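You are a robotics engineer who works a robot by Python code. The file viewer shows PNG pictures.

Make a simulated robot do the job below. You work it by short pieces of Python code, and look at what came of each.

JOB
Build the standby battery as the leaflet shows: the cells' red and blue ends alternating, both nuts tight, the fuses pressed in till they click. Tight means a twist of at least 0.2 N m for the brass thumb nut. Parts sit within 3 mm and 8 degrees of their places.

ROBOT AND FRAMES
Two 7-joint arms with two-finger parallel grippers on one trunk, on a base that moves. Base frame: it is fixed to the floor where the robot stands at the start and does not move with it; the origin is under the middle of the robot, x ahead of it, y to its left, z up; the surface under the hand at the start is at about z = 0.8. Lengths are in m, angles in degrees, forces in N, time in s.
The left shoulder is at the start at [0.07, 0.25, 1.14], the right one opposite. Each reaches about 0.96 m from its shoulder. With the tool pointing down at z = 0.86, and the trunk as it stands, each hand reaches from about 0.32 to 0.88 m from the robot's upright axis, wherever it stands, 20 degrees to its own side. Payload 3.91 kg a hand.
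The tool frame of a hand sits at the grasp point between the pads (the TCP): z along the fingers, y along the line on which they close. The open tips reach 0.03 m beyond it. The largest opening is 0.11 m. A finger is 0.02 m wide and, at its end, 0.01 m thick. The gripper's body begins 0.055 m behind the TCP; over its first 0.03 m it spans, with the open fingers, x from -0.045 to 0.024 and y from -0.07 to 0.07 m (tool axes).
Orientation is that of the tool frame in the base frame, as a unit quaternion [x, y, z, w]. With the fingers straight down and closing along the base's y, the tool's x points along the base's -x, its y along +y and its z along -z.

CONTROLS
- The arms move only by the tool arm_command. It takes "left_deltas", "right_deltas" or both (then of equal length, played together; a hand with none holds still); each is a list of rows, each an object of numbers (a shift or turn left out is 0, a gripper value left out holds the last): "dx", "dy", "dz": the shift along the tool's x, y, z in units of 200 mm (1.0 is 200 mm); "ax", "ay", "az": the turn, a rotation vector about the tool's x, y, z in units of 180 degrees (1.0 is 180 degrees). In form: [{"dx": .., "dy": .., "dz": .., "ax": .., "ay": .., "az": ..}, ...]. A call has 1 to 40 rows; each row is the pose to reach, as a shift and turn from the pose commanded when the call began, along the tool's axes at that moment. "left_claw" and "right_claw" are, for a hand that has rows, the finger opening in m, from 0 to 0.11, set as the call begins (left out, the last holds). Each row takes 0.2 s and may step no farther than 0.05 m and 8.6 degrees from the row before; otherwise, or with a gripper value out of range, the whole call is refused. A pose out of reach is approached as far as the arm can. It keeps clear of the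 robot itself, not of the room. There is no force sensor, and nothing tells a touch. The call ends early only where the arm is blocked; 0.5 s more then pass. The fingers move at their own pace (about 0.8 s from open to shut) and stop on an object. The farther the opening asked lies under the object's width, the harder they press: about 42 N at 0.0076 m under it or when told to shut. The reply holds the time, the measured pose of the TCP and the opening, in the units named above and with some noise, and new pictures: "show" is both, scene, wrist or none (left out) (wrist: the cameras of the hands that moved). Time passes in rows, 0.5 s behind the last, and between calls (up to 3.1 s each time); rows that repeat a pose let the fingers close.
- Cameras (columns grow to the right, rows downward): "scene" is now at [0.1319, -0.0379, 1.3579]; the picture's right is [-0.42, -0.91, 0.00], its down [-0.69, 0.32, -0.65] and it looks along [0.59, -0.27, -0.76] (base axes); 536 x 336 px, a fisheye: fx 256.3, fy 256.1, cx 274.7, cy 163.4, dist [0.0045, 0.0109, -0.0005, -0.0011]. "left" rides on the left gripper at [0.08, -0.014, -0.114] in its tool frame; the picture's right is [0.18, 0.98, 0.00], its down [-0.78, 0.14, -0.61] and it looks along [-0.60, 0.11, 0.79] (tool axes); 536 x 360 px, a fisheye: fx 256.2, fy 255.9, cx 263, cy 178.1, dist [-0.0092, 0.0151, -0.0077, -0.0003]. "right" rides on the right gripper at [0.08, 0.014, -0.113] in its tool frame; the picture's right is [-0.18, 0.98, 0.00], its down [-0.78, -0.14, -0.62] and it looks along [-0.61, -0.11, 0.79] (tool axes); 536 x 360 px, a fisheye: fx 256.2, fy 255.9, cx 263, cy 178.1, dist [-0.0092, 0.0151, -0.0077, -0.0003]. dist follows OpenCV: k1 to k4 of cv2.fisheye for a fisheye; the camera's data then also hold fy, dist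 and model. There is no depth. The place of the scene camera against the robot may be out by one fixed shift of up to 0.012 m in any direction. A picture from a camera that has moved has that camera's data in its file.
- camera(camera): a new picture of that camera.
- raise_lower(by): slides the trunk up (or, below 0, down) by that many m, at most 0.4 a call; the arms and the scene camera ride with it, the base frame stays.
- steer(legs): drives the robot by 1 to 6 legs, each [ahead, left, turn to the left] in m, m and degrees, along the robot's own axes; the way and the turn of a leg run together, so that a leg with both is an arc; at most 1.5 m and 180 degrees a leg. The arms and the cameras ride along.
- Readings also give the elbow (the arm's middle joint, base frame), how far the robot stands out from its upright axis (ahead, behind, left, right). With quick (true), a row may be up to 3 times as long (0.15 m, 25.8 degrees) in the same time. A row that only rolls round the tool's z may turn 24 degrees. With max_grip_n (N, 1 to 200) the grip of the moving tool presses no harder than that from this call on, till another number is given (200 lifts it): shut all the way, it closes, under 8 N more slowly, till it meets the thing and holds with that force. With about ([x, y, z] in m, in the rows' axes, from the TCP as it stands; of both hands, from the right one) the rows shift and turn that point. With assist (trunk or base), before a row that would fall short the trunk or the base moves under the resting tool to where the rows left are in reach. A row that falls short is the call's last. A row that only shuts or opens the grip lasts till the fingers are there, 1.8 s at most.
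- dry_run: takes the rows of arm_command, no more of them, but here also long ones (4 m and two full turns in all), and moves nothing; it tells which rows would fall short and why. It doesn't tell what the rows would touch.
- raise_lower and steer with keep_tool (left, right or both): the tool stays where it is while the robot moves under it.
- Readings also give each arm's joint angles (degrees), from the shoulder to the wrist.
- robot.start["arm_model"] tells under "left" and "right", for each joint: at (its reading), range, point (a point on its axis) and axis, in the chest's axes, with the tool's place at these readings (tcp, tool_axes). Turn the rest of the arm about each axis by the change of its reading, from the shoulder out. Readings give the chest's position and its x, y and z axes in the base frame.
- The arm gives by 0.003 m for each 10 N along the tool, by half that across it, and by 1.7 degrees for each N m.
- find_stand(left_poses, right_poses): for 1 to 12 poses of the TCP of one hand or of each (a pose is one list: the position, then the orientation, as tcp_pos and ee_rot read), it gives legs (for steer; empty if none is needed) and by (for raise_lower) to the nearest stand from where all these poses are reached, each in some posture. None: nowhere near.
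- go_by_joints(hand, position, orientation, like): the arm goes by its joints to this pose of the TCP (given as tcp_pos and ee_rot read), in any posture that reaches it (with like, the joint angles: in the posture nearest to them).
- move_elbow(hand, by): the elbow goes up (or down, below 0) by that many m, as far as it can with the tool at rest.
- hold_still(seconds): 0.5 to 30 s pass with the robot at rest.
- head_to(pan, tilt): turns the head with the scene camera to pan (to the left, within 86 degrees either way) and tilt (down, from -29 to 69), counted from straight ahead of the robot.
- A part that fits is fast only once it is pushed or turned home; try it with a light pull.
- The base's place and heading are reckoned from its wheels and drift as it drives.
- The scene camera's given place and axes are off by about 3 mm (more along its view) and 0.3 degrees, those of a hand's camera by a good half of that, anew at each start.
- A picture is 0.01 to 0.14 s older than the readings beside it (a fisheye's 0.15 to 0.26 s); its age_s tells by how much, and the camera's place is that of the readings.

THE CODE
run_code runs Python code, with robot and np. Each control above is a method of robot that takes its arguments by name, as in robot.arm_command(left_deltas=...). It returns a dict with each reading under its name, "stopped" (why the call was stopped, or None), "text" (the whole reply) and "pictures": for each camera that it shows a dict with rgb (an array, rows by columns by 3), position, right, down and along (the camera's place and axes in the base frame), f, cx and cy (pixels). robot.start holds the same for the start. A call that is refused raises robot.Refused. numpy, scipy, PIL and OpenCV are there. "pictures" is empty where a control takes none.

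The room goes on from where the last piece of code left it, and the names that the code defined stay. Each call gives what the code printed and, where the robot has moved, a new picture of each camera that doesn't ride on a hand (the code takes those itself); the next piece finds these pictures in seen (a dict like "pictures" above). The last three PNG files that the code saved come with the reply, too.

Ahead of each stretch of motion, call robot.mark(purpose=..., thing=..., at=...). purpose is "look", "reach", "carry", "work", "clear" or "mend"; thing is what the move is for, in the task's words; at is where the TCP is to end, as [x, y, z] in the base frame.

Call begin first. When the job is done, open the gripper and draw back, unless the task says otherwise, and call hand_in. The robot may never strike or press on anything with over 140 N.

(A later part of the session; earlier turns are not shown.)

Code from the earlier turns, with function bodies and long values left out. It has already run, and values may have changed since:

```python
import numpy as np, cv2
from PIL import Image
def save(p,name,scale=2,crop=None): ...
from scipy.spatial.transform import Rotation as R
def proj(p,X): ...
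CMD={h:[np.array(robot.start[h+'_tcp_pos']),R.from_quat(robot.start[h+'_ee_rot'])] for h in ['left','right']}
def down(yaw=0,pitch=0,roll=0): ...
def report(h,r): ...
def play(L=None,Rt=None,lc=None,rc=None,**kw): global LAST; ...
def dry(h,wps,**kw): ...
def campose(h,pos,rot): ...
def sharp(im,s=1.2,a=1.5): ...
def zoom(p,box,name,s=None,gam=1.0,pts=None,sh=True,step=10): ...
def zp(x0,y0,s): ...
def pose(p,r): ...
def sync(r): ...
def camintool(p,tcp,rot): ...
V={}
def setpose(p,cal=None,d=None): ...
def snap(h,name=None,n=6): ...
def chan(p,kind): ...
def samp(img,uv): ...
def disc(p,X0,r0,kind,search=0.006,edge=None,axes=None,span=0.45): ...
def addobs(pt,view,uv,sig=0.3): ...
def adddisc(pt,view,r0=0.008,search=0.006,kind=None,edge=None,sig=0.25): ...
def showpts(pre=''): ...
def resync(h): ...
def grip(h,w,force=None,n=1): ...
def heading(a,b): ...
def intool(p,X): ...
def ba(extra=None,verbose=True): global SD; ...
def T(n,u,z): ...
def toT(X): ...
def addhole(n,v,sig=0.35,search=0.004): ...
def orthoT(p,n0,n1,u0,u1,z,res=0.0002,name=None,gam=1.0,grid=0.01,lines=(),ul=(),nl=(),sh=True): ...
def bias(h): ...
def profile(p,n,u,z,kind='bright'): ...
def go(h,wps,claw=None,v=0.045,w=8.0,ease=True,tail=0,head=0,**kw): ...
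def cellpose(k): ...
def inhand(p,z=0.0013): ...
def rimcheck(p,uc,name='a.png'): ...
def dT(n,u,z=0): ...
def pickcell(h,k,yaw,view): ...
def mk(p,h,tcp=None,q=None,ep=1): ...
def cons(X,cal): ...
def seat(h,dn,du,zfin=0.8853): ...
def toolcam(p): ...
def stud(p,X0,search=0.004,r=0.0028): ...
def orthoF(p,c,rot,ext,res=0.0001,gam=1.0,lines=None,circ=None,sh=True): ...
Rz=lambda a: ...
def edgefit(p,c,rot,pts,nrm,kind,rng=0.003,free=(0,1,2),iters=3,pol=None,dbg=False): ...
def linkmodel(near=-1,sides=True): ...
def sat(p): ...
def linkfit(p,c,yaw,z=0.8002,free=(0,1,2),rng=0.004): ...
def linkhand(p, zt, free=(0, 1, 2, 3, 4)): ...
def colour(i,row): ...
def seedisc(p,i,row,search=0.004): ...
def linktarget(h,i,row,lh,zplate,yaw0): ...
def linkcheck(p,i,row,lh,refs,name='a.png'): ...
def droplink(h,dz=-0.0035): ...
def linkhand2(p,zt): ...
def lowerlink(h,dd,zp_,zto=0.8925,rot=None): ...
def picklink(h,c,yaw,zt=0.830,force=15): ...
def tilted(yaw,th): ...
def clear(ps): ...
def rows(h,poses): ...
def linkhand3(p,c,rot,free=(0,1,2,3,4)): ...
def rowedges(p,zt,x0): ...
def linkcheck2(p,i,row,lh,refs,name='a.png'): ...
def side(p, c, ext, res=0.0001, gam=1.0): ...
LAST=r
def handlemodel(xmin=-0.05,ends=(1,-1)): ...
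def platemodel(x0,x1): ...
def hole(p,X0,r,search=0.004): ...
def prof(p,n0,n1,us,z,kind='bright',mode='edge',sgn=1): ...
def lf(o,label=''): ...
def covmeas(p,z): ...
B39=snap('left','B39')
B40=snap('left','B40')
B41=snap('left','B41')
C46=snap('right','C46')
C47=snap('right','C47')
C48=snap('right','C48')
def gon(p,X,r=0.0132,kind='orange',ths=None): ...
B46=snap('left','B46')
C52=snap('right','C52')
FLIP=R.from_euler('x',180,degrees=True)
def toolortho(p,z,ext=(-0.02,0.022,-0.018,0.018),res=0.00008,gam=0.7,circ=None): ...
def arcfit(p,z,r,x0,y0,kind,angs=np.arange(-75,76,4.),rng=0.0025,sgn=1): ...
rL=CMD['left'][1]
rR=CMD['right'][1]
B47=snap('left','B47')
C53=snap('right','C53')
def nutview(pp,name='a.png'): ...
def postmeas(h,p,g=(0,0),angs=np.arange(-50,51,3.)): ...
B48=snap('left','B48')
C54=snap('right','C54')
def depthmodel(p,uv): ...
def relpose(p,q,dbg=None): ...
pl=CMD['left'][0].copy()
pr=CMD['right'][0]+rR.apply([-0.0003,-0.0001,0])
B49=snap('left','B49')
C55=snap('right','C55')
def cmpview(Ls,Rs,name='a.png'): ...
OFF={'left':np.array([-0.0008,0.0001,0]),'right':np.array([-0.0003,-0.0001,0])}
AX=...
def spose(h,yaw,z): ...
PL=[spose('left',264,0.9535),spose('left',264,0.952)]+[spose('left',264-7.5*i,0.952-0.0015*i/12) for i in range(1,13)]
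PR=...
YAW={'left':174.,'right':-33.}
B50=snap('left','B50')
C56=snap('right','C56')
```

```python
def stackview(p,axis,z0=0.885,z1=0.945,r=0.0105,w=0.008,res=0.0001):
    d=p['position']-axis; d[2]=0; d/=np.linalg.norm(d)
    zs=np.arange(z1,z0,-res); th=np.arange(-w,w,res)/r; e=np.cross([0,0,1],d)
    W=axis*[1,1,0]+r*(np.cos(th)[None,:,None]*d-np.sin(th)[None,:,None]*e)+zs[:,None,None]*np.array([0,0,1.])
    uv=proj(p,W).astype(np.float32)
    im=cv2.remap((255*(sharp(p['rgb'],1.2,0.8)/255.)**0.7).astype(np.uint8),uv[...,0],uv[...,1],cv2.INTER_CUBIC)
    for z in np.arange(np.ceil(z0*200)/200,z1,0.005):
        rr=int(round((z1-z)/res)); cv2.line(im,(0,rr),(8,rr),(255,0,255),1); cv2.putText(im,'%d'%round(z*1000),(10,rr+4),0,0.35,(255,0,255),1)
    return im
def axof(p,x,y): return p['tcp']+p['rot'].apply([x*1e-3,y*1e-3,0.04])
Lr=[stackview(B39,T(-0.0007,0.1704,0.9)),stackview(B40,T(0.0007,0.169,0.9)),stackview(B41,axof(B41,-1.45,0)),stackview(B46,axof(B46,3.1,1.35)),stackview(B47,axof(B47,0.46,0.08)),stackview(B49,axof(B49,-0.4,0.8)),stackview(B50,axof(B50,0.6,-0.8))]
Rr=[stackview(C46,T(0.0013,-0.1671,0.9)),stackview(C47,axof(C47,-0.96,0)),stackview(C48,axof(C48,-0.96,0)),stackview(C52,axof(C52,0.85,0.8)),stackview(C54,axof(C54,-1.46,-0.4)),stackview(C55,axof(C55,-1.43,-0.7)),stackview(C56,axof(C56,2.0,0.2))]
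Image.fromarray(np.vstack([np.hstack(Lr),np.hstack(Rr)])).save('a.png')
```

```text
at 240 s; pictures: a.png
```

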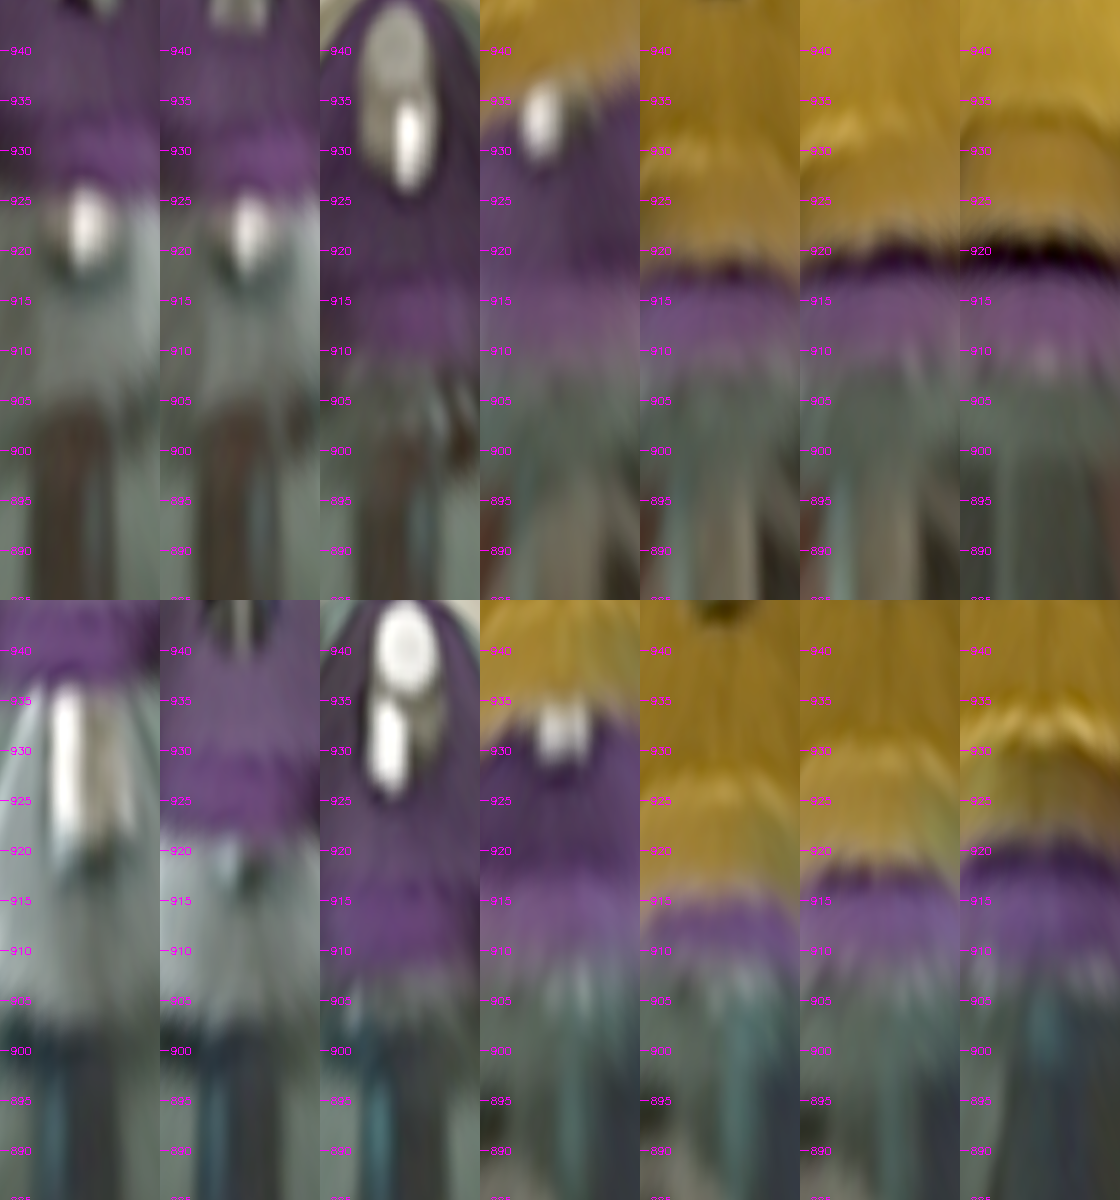

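```python
for step,dz in ((20,0.0002),(20,0.0)):
    PR=[spose('right',-33-step*i,0.9515-dz*i) for i in range(1,5)]
    try: print(robot.dry_run(right_deltas=rows('right',PR))['text'])
    except Exception as e: print('ref',e)
print({k:v for k,v in LAST.items() if 'allow' in k})
```

```text
every row is in reach
every row is in reach
{"left joints allow a turn about the tool's z of": [240.0, -100.0], "right joints allow a turn about the tool's z of": [250.0, -100.0]}
at 240 s; pictures: scene
```

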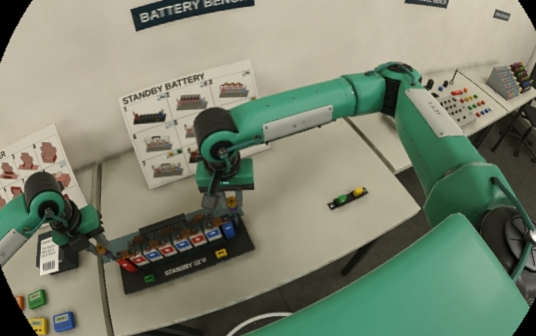

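```python
def stroke(hs,deg,dz,step=15.,tail=1,**kw):
    n=int(np.ceil(abs(deg)/step)); P={}
    for h in hs:
        z0=CMD[h][0][2]; d=dz[h] if isinstance(dz,dict) else dz
        P[h]=[spose(h,YAW[h]-deg*i/n,z0-d*i/n) for i in range(1,n+1)]; P[h]+=[P[h][-1]]*tail
    play(L=P.get('left'),Rt=P.get('right'),**kw)
    for h in hs: YAW[h]-=deg
try:
    stroke(('left','right'),120,0.001)
except robot.Refused as e:
    print('refused',e)
    raise
B51=snap('left','B51'); C57=snap('right','C57')
cmpview((B49,B50,B51),(C55,C56,C57))
postmeas('left',B51); postmeas('right',C57,(0,0))
S=snap('scene','S_n2',n=16)
Image.fromarray(np.hstack([side(V[k],T(0,u,0.91),(-0.04,0.055,-0.03,0.03),res=0.00015,gam=0.7) for u,k in ((0.1685,'S_n1'),(0.1685,'S_n2'),(-0.1675,'S_n1'),(-0.1675,'S_n2'))])).save('b.png')
```

```text
left t 242.3 pos [0.6327 0.155  0.9513] err mm [-2.5 -2.7  1.8] rot err [-0.41  0.56  0.  ] w 0.0263 J [73.9, 60.5, -84.2, 125.3, -100.8, 87.5, -51.0] 
right t 242.3 pos [ 0.5753 -0.1744  0.9514] err mm [-2.1 -0.2  0.9] rot err [ 0.08  0.14 -0.18] w 0.0244 J [74.3, 31.3, -84.9, 118.4, -103.3, 93.6, 48.9] 
left spacer [-1.23 -0.87] 0.17 nut [-3.5   0.38 20.77] post in T [5.000e-01 1.693e+02 9.113e+02]
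right spacer [1.49 0.02] 0.11 nut [-1.22 -0.33 20.7 ] post in T [   1.3 -164.5  911.4]
at 242 s; pictures: scene, a.png, b.png
```

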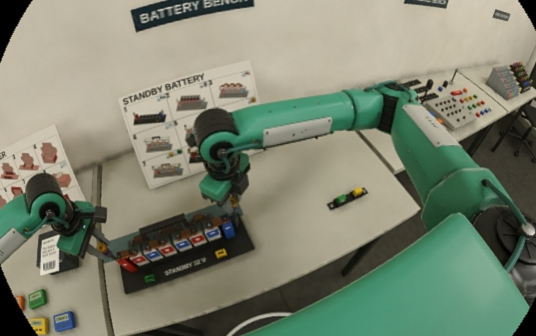

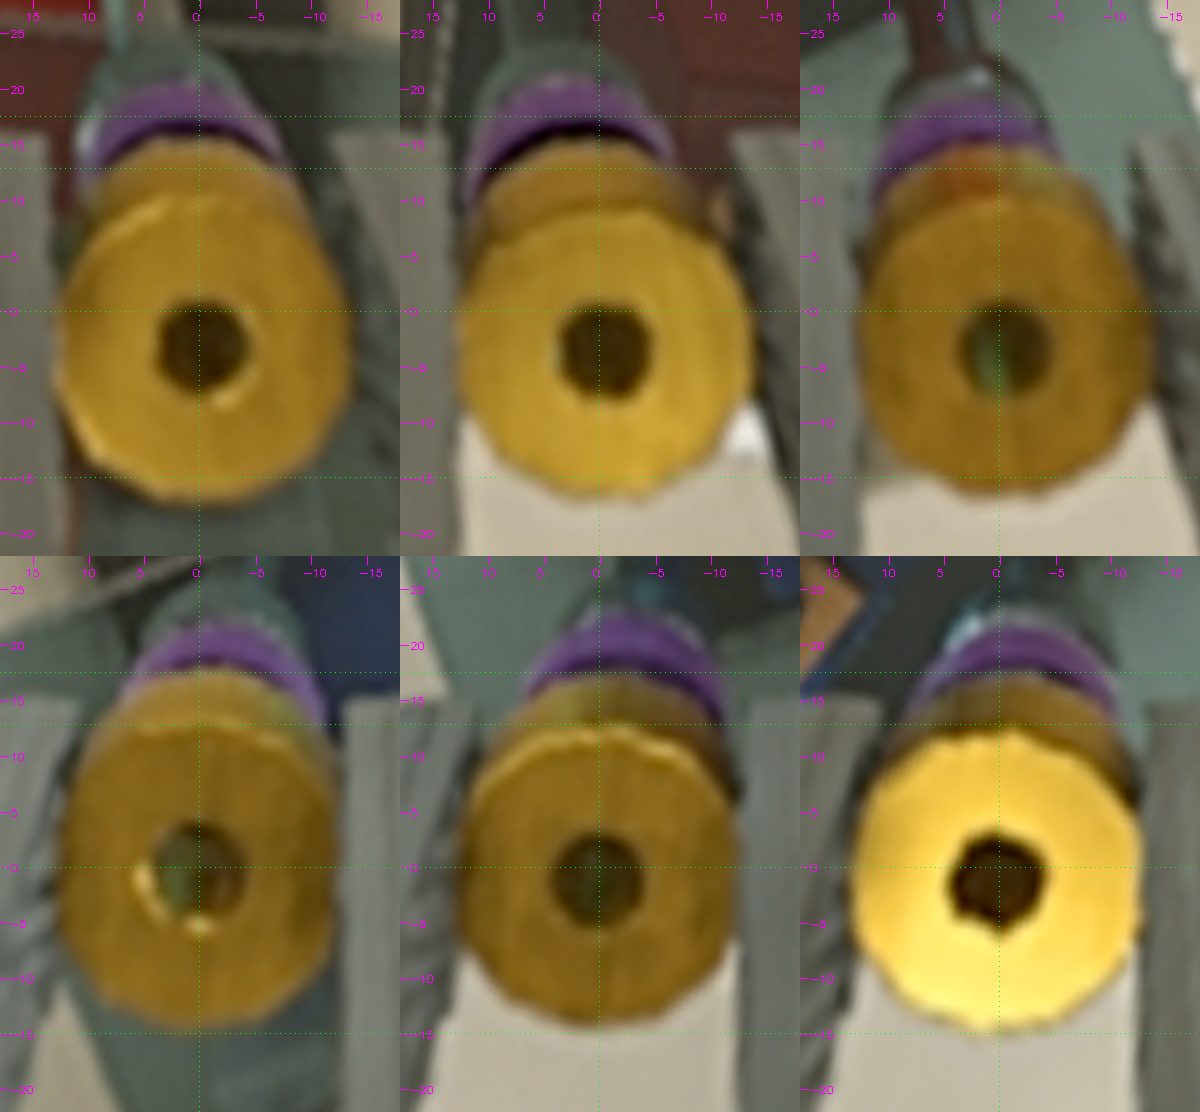

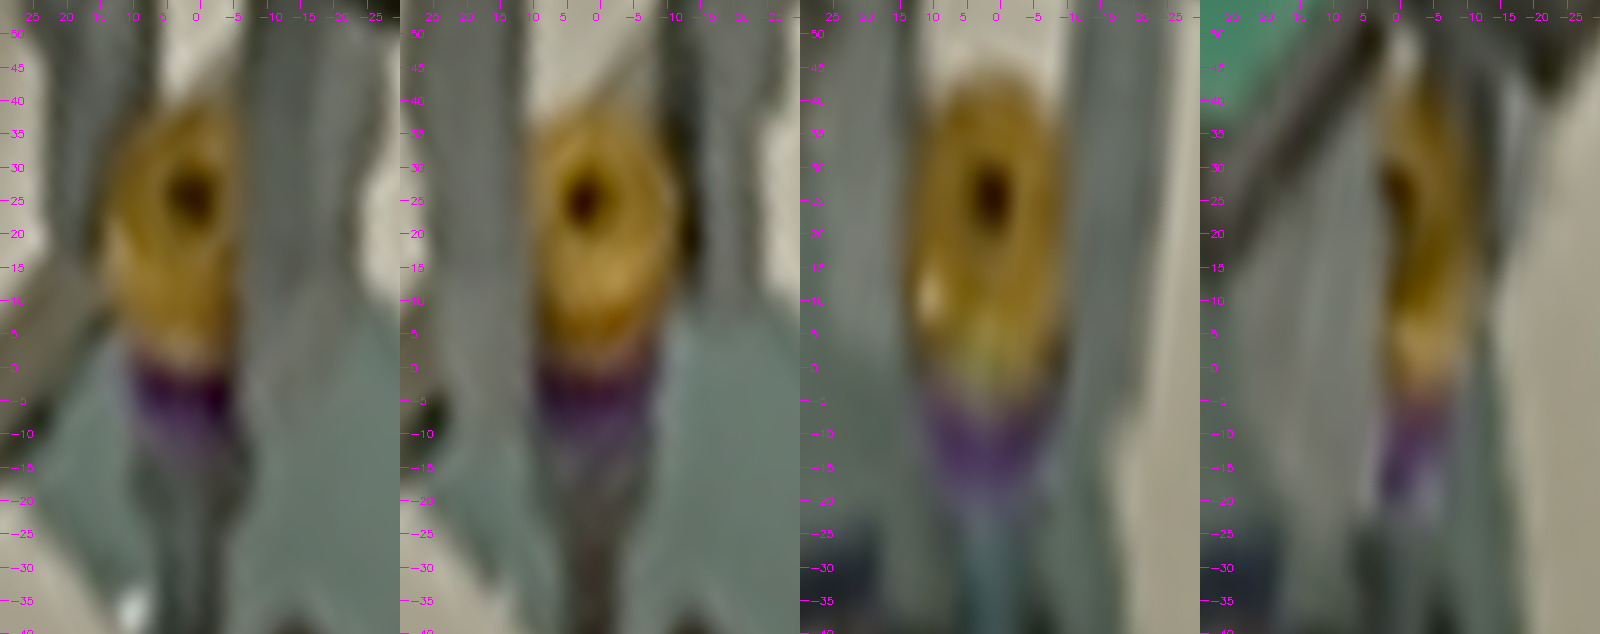

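```python
AX['left']=AX['left']+np.array([-0.001,-0.0015,0])
stroke(('left','right'),110,0.002)
B52=snap('left','B52'); C58=snap('right','C58')
cmpview((B50,B51,B52),(C56,C57,C58))
postmeas('left',B52); postmeas('right',C58,(0,0))
S=snap('scene','S_n3',n=16)
Image.fromarray(np.hstack([side(V[k],T(0,u,0.91),(-0.04,0.055,-0.03,0.03),res=0.00015,gam=0.7) for u,k in ((0.1685,'S_n2'),(0.1685,'S_n3'),(-0.1675,'S_n1'),(-0.1675,'S_n3'))])).save('b.png')
```

```text
left t 244.4 pos [0.632  0.1587 0.9508] err mm [-2.   1.2  3.3] rot err [-0.1   0.05 -0.05] w 0.0263 J [77.9, 60.9, -88.7, 125.6, -100.2, 85.7, -160.7] 
right t 244.4 pos [ 0.575  -0.1737  0.9515] err mm [-2.   0.8  3. ] rot err [0.24 0.1  0.13] w 0.0244 J [66.8, 30.3, -76.5, 118.4, -107.0, 100.1, 156.7] 
left spacer [-0.59  0.77] 0.12 nut [-3.46  0.34 20.8 ] post in T [-8.000e-01  1.725e+02  9.108e+02]
right spacer [1.23 0.09] 0.11 nut [-1.19 -0.   20.7 ] post in T [  -0.  -165.9  911.5]
at 244 s; pictures: scene, a.png, b.png
```

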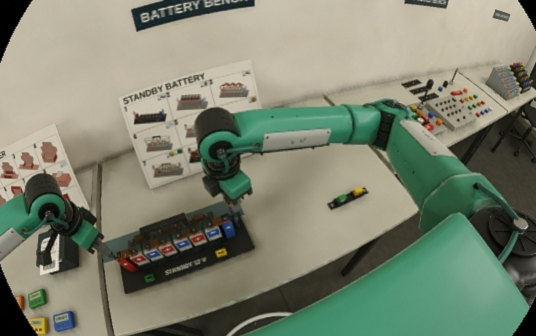

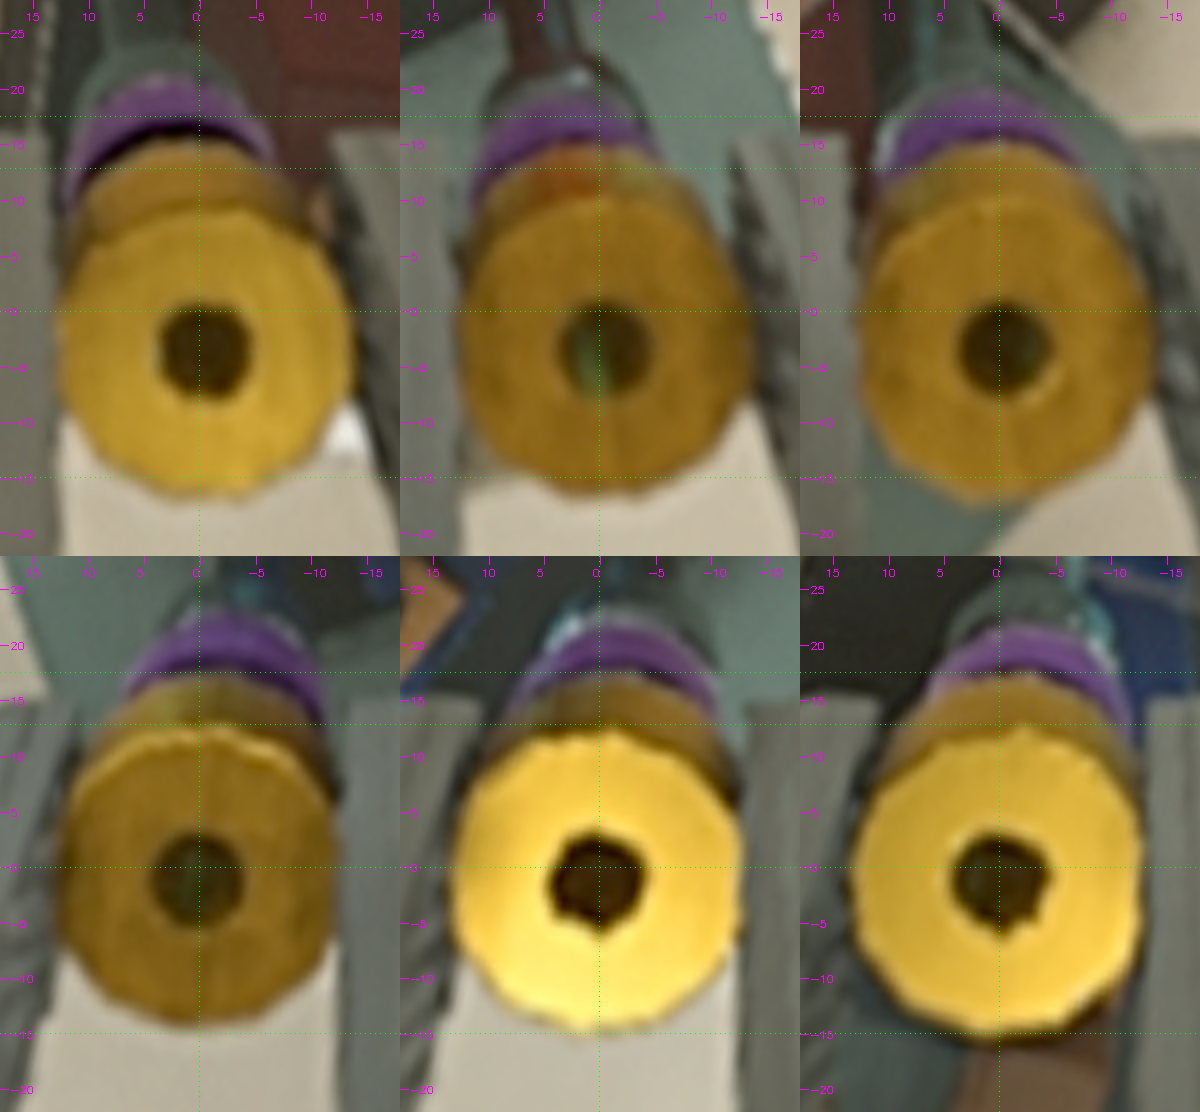

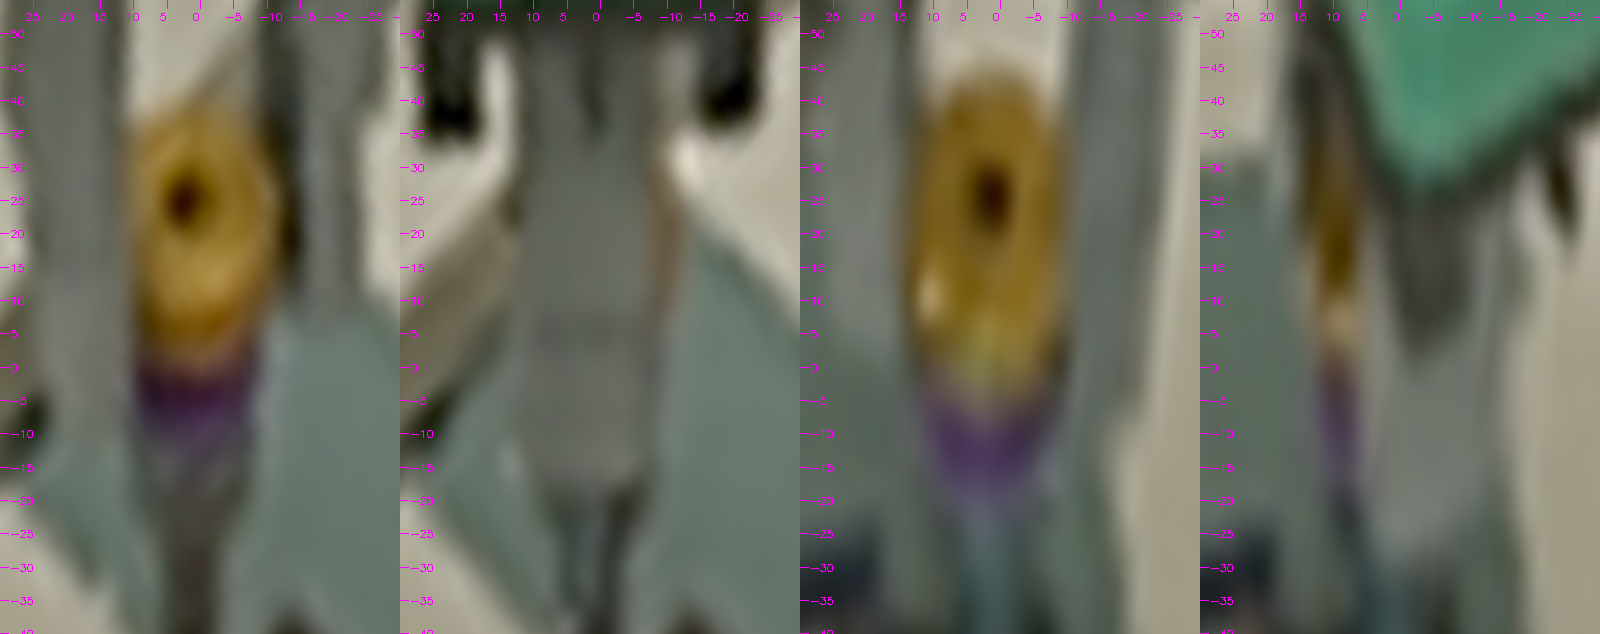

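```python
PL=[spose('left',YAW['left'],z) for z in (0.950,0.9525,0.9535,0.9535)]
PR=[spose('right',YAW['right'],z) for z in (0.951,0.9535,0.954,0.954)]
play(L=PL,Rt=PR)
B53=snap('left','B53'); C59=snap('right','C59')
cmpview((B52,B53),(C58,C59))
relpose(B52,B53); relpose(C58,C59);
```

```text
left t 245.3 pos [0.6322 0.1586 0.9509] err mm [-1.8  1.1 -2.6] rot err [-0.04  0.41 -0.05] w 0.0263 J [78.0, 60.8, -88.7, 125.8, -99.9, 86.0, -160.6] 
right t 245.3 pos [ 0.575  -0.1737  0.9515] err mm [-2.   0.8 -2.5] rot err [0.15 0.17 0.06] w 0.0244 J [66.9, 30.4, -76.4, 118.8, -106.9, 100.3, 157.1] 
n 165 inl 92 tool shift mm [ 0.06  0.15 -0.21] rot [0.14 0.14 1.05]
n 183 inl 137 tool shift mm [ 0.   -0.23 -0.03] rot [-0.08  0.01  0.43]
at 245 s; pictures: scene, a.png
```

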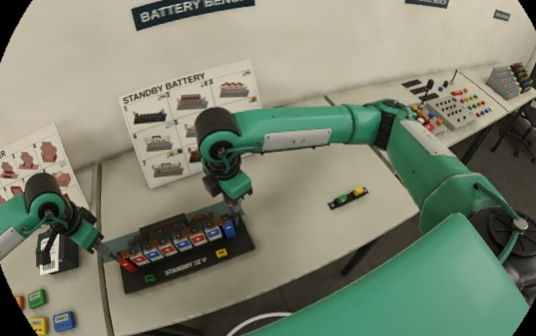

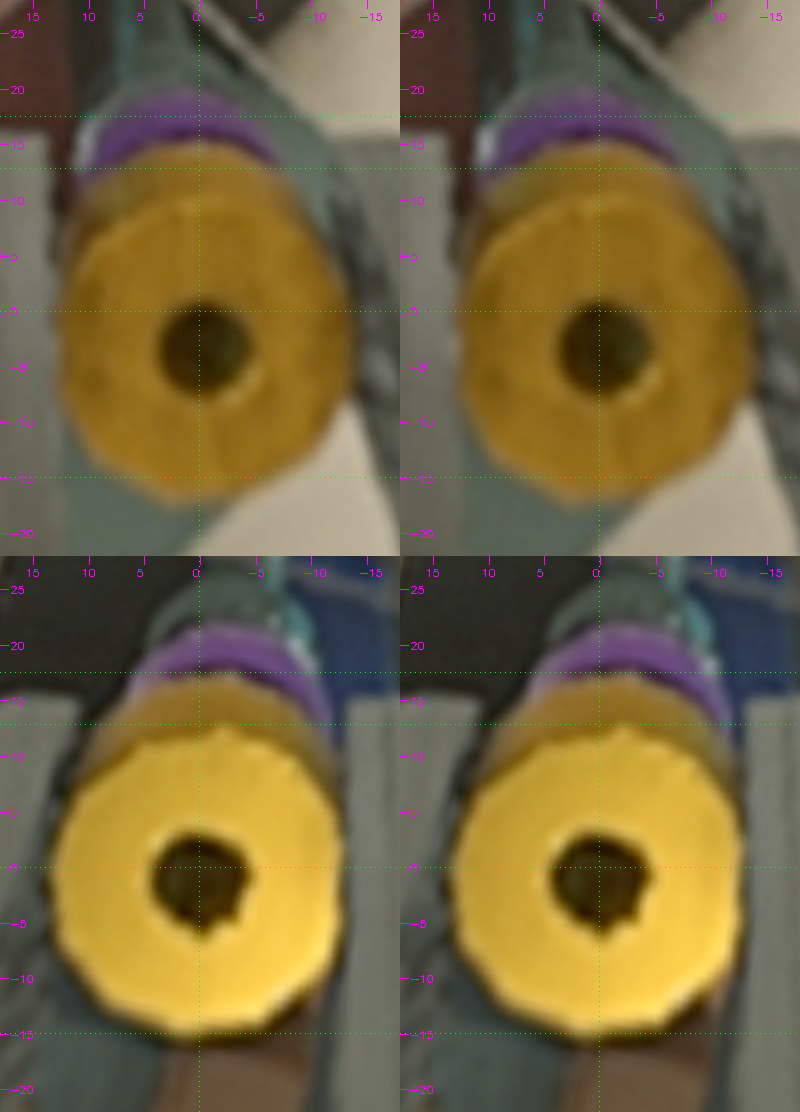

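```python
AX['left']=np.array([0.6345,0.1568,0]); AX['right']=np.array([0.5767,-0.1742,0])
OFF={'left':np.zeros(3),'right':np.zeros(3)}
def rewind(hs,deg,z,step=23.6):
    n=int(np.ceil(deg/step)); P={}
    for h in hs:
        p0,r0=CMD[h]; zz=z[h]; first=p0.copy(); first[2]=LAST[h+'_tcp_pos'][2]-0.0005
        P[h]=[(first,r0)]*2
        for i in range(1,n+1):
            q,r=spose(h,YAW[h]+deg*i/n,zz); f=min(1,i/3); P[h].append((first*(1-f)+q*f,r))
    play(L=P.get('left'),Rt=P.get('right'),lc=0.036,rc=0.036)
    for h in hs: YAW[h]+=deg
def turn(hs,deg,dz,force,step=20.,tail=1):
    n=int(np.ceil(abs(deg)/step)); P={}
    for h in hs:
        z0=CMD[h][0][2]; d=dz[h] if isinstance(dz,dict) else dz
        P[h]=[tuple(CMD[h])]+[spose(h,YAW[h]-deg*i/n,z0-d*i/n) for i in range(1,n+1)]; P[h]+=[P[h][-1]]*tail
    play(L=P.get('left'),Rt=P.get('right'),lc=0.0,rc=0.0,max_grip_n=force)
    for h in hs: YAW[h]-=deg
print(YAW)
HS=('left','right')
robot.mark(purpose='work',thing='brass thumb nuts',at=[0.5767,-0.1742,0.949])
rewind(HS,318,{'left':0.9503,'right':0.9507})
B54=snap('left','B54'); C60=snap('right','C60')
for h,p in (('left',B54),('right',C60)):
    postmeas(h,p); g=gon(p,p['tcp']+p['rot'].apply([-0.001,0,0.019])); print(g[0],(YAW[h]+90)%30,intool(p,g[1]),g[2])
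cmpview((B53,B54),(C59,C60))
```

```text
{'left': -56.0, 'right': -263.0}
left t 249.0 pos [0.6337 0.1563 0.9502] err mm [-0.8 -0.5 -0.1] rot err [-0.21  0.42  0.3 ] w 0.0361 J [66.1, 59.8, -75.0, 125.4, -102.8, 91.9, 156.2] 
right t 249.0 pos [ 0.5748 -0.1748  0.9517] err mm [-1.9 -0.6  1. ] rot err [-0.11  0.2   0.28] w 0.0362 J [85.0, 31.3, -96.6, 118.6, -98.2, 84.1, -157.4] 
left spacer [2.06 0.74] 0.17 nut [-2.03  0.41 20.81] post in T [7.000e-01 1.722e+02 9.102e+02]
7.466486808697015 22.0 [-7.20662205e-04  9.61060731e-05  1.89980342e-02] 0.013483962354400142
right spacer [-0.39  0.55] 0.11 nut [-2.99 -0.3  20.69] post in T [-7.000e-01 -1.654e+02  9.117e+02]
14.42950679507473 25.0 [-1.66304351e-03 -6.21819989e-05  1.89975355e-02] 0.013374785032794627
at 249 s; pictures: scene, a.png
```

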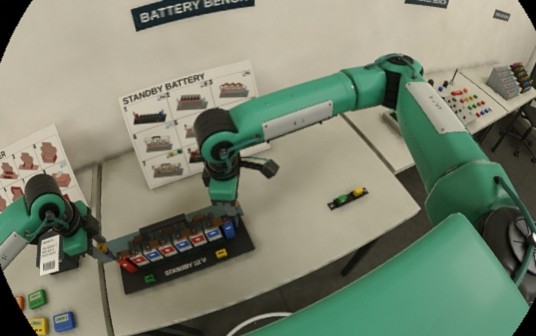

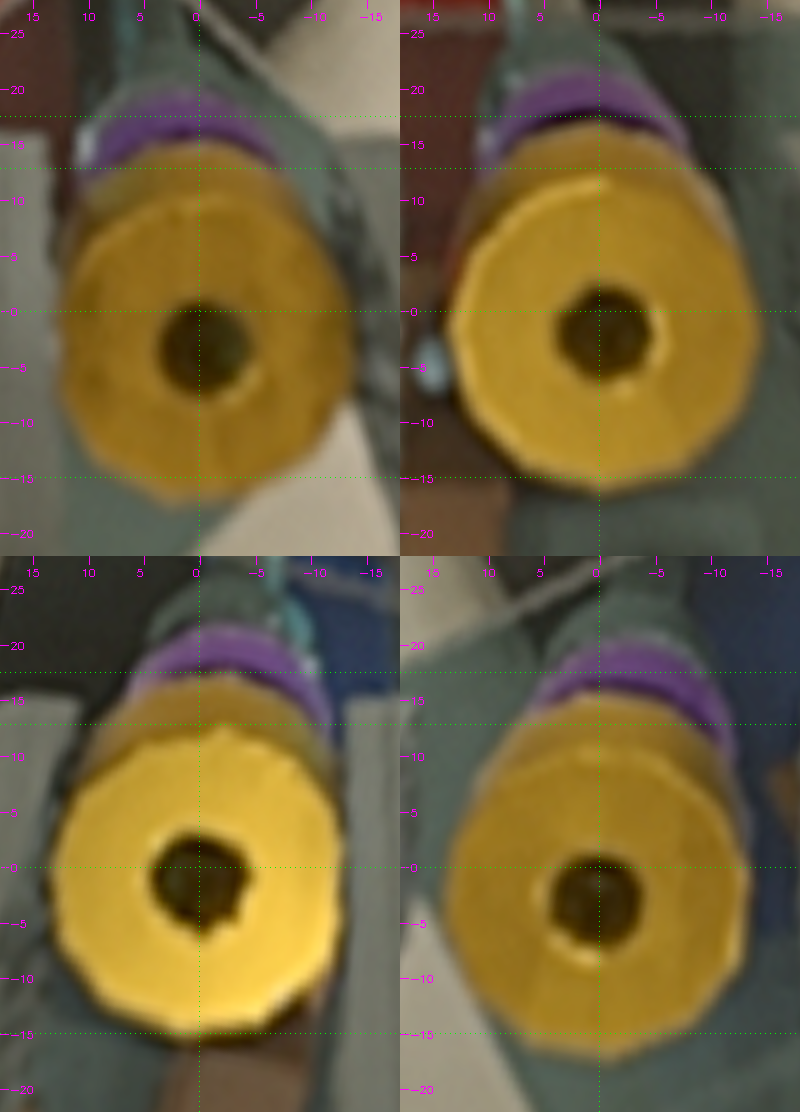

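```python
def nutz(p,g=(0,0)):
    c,e=arcfit(p,0.906,0.0105,*g,'purple',angs=np.arange(-45,46,3.),rng=0.003)
    ax=p['rot'].apply([0,0,1]); A=p['tcp']+ax*(0.906-p['tcp'][2])/ax[2]+p['rot'].apply([c[0],c[1],0])
    X,r,e2=hole(p,p['tcp']+p['rot'].apply([-0.0015,0,0.0208]),0.0043,0.003)
    d=X-p['position']; t=((A-p['position'])[:2]@d[:2])/(d[:2]@d[:2]); z=p['position'][2]+t*d[2]
    return round(z*1e3,2),np.round(c*1e3,2),round(e*1e3,2)
for nm in ['B47','B49','B50','B51','B52','B53','B54','C56','C57','C58','C59','C60']: print(nm,nutz(V[nm]))
turn(HS,318,0.0012,12)
B55=snap('left','B55'); C61=snap('right','C61')
print(nutz(B55),nutz(C61))
cmpview((B53,B54,B55),(C59,C60,C61))
```

```text
B47 (np.float64(932.67), array([-1.02,  0.18]), np.float64(0.24))
B49 (np.float64(934.63), array([-1.68,  1.05]), np.float64(0.14))
B50 (np.float64(934.86), array([-0.74, -0.44]), np.float64(0.16))
B51 (np.float64(932.64), array([-2.63, -0.77]), np.float64(0.17))
B52 (np.float64(932.06), array([-1.95,  1.06]), np.float64(0.12))
B53 (np.float64(932.5), array([-1.79,  1.22]), np.float64(0.13))
B54 (np.float64(933.34), array([0.73, 1.17]), np.float64(0.15))
C56 (np.float64(934.82), array([ 0.74, -0.06]), np.float64(0.15))
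C57 (np.float64(932.82), array([ 0.15, -0.2 ]), np.float64(0.09))
C58 (np.float64(932.33), array([-0.1 , -0.13]), np.float64(0.1))
C59 (np.float64(932.49), array([-0.09,  0.05]), np.float64(0.1))
C60 (np.float64(933.22), array([-1.77,  0.34]), np.float64(0.14))
left t 253.9 pos [0.6352 0.1552 0.9497] err mm [ 0.7 -1.6  0.6] rot err [-0.09  0.57  0.31] w 0.0265 J [78.8, 60.5, -90.2, 125.2, -99.9, 85.1, -160.4] 
right t 253.9 pos [ 0.5758 -0.176   0.9494] err mm [-0.9 -1.8 -0.1] rot err [ 0.09 -0.08 -0.03] w 0.0244 J [66.9, 30.5, -77.0, 118.6, -107.4, 100.0, 157.1] 
(np.float64(931.39), array([-0.42,  1.34]), np.float64(0.14)) (np.float64(931.03), array([-1.23,  0.26]), np.float64(0.12))
at 254 s; pictures: scene, a.png
```

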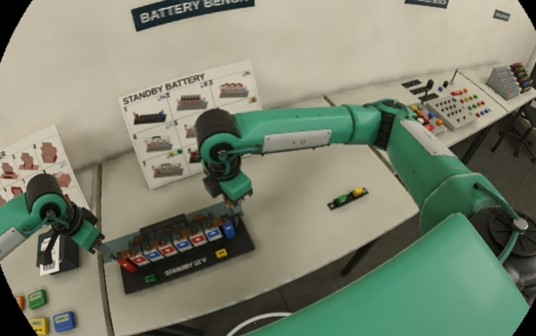

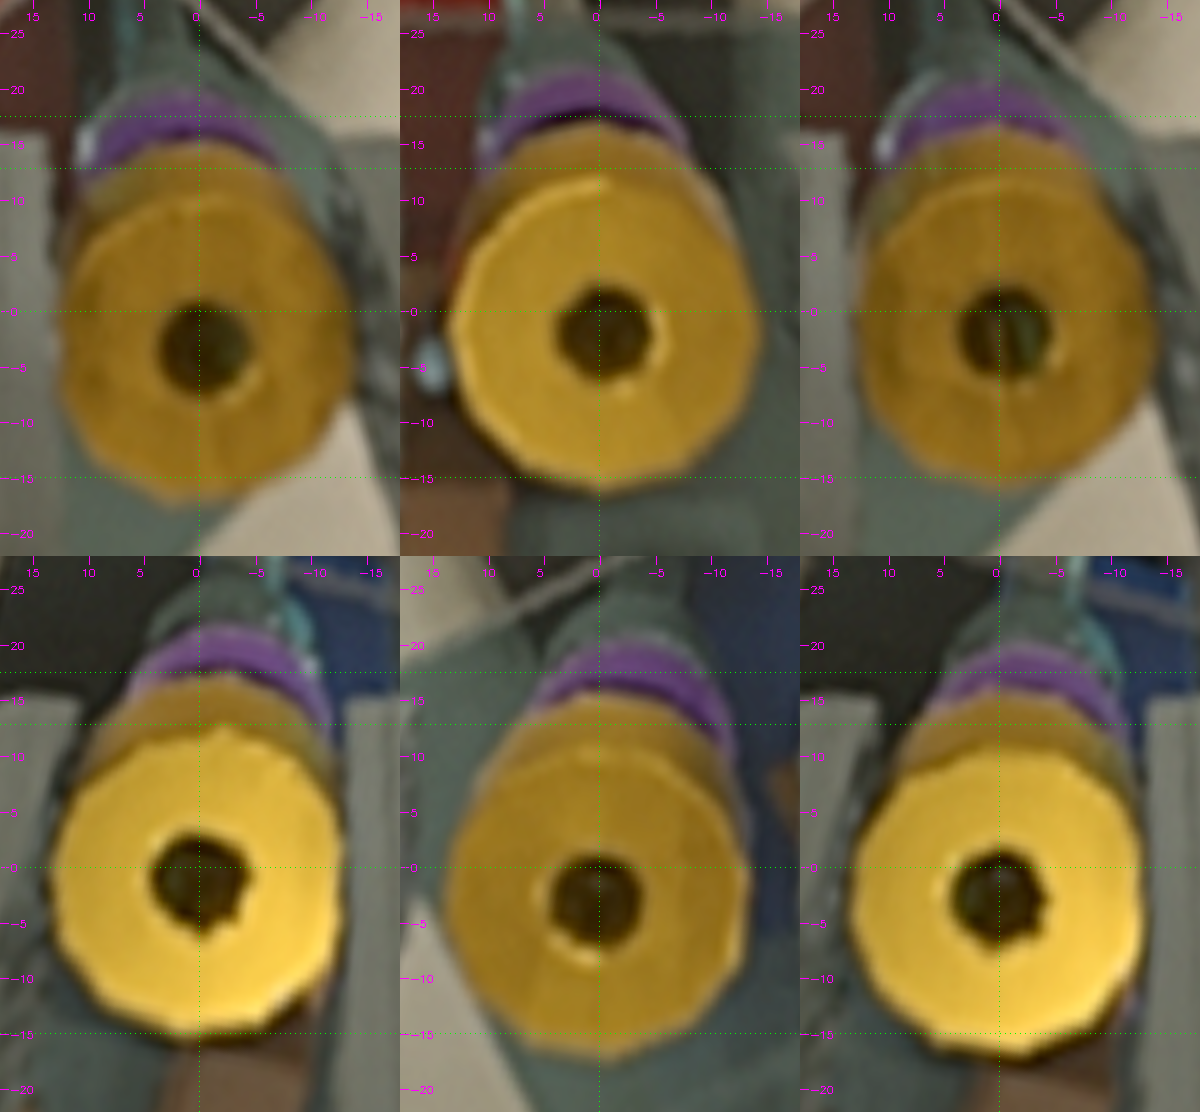

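```python
HIST=[]
def rerr(h): return np.degrees((R.from_quat(LAST[h+'_ee_rot'])*CMD[h][1].inv()).as_rotvec())[2]
def cycle(hs,back,deg,force=12,pitch=1.35,step=22.):
    rewind(hs,back,{h:CMD[h][0][2] for h in hs})
    turn(hs,deg,pitch*1e-3*deg/360,force,step=step)
    out={}
    for h in hs:
        p=snap(h); HIST.append((h,p)); out[h]=(nutz(p),round(rerr(h),2))
    print(out); return out
for i,back in enumerate((325,330,330)):
    robot.mark(purpose='work',thing='brass thumb nuts',at=[0.5767,-0.1742,float(CMD['right'][0][2]-0.0012)])
    o=cycle(HS,back,330)
    if any(abs(v[1])>0.6 or v[0][0]<926.5 for v in o.values()): break
cmpview([p for h,p in HIST if h=='left'][-3:],[p for h,p in HIST if h=='right'][-3:])
```

```text
left t 257.8 pos [0.6357 0.1554 0.9494] err mm [ 1.2 -1.4  0.3] rot err [-0.   -0.   -0.13] w 0.0366 J [66.0, 59.8, -75.0, 125.6, -103.3, 91.9, 163.2] 
right t 257.8 pos [ 0.5756 -0.1756  0.9491] err mm [-1.1 -1.4 -0.4] rot err [-0.12  0.2   0.1 ] w 0.0354 J [85.5, 31.1, -97.2, 118.6, -98.0, 83.6, -164.1] 
left t 262.4 pos [0.634  0.1563 0.9479] err mm [-0.5 -0.5  0. ] rot err [-0.08  0.31 -0.08] w 0.0256 J [77.9, 60.6, -89.4, 125.4, -100.5, 85.4, -165.7] 
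right t 262.4 pos [ 0.5757 -0.1742  0.9474] err mm [-1.   0.  -0.9] rot err [ 0.    0.   -0.38] w 0.0244 J [65.8, 30.2, -76.0, 118.6, -108.0, 100.7, 162.0] 
{'left': ((np.float64(930.16), array([-0.38,  1.12]), np.float64(0.18)), np.float64(-0.08)), 'right': ((np.float64(929.88), array([-0.7 ,  0.03]), np.float64(0.1)), np.float64(-0.38))}
left t 266.0 pos [0.634  0.1573 0.9471] err mm [-0.5  0.5 -0.8] rot err [-0.08 -0.08  0.35] w 0.0356 J [64.7, 59.7, -73.9, 125.4, -103.8, 92.2, 163.3] 
right t 266.0 pos [ 0.5757 -0.1744  0.9471] err mm [-1.  -0.2 -1.2] rot err [0.14 0.22 0.26] w 0.0357 J [85.7, 31.2, -97.9, 118.5, -98.1, 82.8, -164.4] 
left t 270.3 pos [0.6345 0.1559 0.9466] err mm [ 0.  -0.9 -0. ] rot err [-0.04  0.16  0.07] w 0.0242 J [79.0, 60.6, -90.6, 125.4, -100.3, 84.9, -165.3] 
right t 270.3 pos [ 0.5756 -0.175   0.9479] err mm [-1.1 -0.8  0.9] rot err [ 0.16  0.16 -0.38] w 0.0244 J [66.9, 30.5, -77.0, 118.6, -107.3, 99.8, 162.3] 
{'left': ((np.float64(929.04), array([0.12, 1.26]), np.float64(0.1)), np.float64(0.07)), 'right': ((np.float64(929.12), array([-1.27,  0.08]), np.float64(0.12)), np.float64(-0.38))}
left t 274.2 pos [0.6343 0.1564 0.946 ] err mm [-0.2 -0.4 -0.6] rot err [-0.24  0.08  0.43] w 0.0355 J [65.0, 59.9, -74.3, 125.5, -103.7, 91.9, 163.4] 
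right t 274.2 pos [ 0.5751 -0.1747  0.9479] err mm [-1.6 -0.5  0.9] rot err [0.   0.   0.01] w 0.0357 J [85.6, 31.2, -97.8, 118.6, -98.4, 83.0, -164.2] 
left t 279.0 pos [0.634  0.1568 0.9461] err mm [-0.5  0.   0.7] rot err [-0.14  0.22  0.07] w 0.0245 J [78.1, 60.7, -89.6, 125.4, -100.4, 85.1, -165.4] 
right t 279.0 pos [ 0.5758 -0.1755  0.9476] err mm [-0.9 -1.3  1.8] rot err [-0.    0.16 -0.06] w 0.0258 J [66.9, 30.6, -77.2, 118.5, -107.3, 99.7, 161.9] 
{'left': ((np.float64(928.45), array([-0.1 ,  1.07]), np.float64(0.13)), np.float64(0.07)), 'right': ((np.float64(928.91), array([-2.81, -0.47]), np.float64(0.1)), np.float64(-0.06))}
at 279 s; pictures: scene, a.png
```

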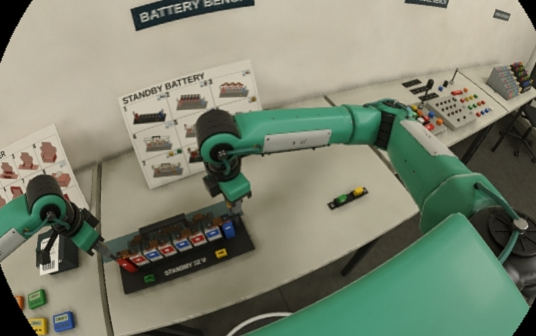

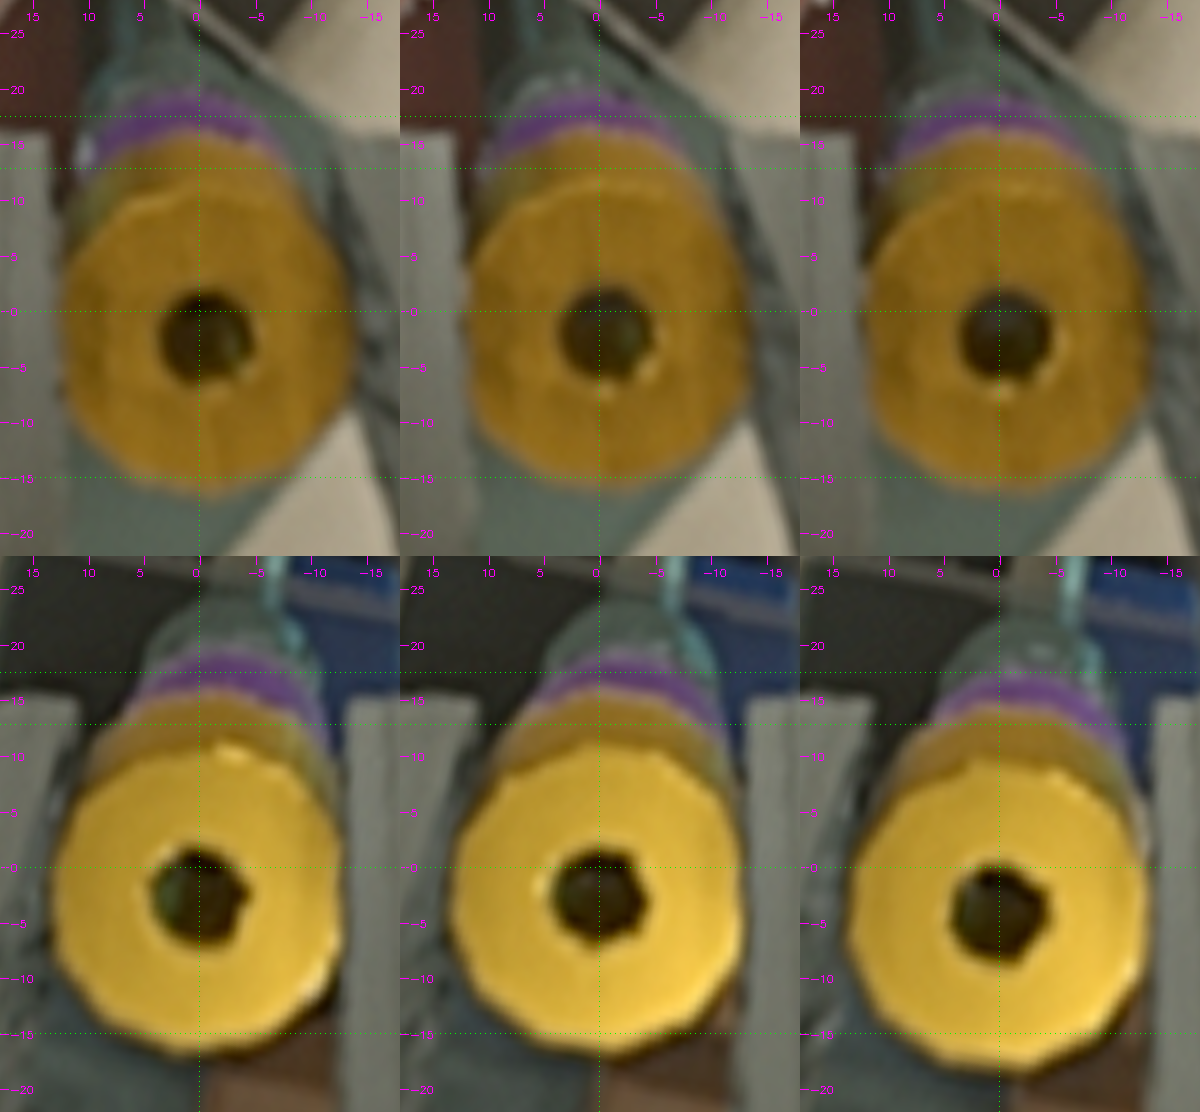

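```python
Ls=[B53,B55]+[p for h,p in HIST if h=='left']; Rs=[C59,C61]+[p for h,p in HIST if h=='right']
def band(p):
    z,c,e=nutz(p); X,r,e2=hole(p,p['tcp']+p['rot'].apply([-0.0015,0,0.0208]),0.0043,0.003); return stackview(p,axof(p,c[0],c[1]),z0=0.888,z1=0.95,w=0.009)
Image.fromarray(np.vstack([np.hstack([band(p) for p in Ls]),np.hstack([band(p) for p in Rs])])).save('a.png')
Image.fromarray(np.hstack([zoom(p,(235,100,295,180),None,7,0.7) for p in Rs[-3:]])).save('b.png')
for a_,b_ in zip(Rs[:-1],Rs[1:]): relpose(a_,b_)
```

```text
None origin 235 100 scale 7
None origin 235 100 scale 7
None origin 235 100 scale 7
n 189 inl 135 tool shift mm [1.   0.22 1.33] rot [0.2  0.32 0.03]
n 183 inl 83 tool shift mm [-0.05 -0.85  1.38] rot [-0.17 -0.08  4.81]
n 174 inl 129 tool shift mm [-0.32  0.3   0.95] rot [-0.02 -0.03 -2.04]
n 188 inl 130 tool shift mm [ 1.48 -0.14  1.45] rot [-0.09  0.03  2.22]
at 279 s; pictures: a.png, b.png
```

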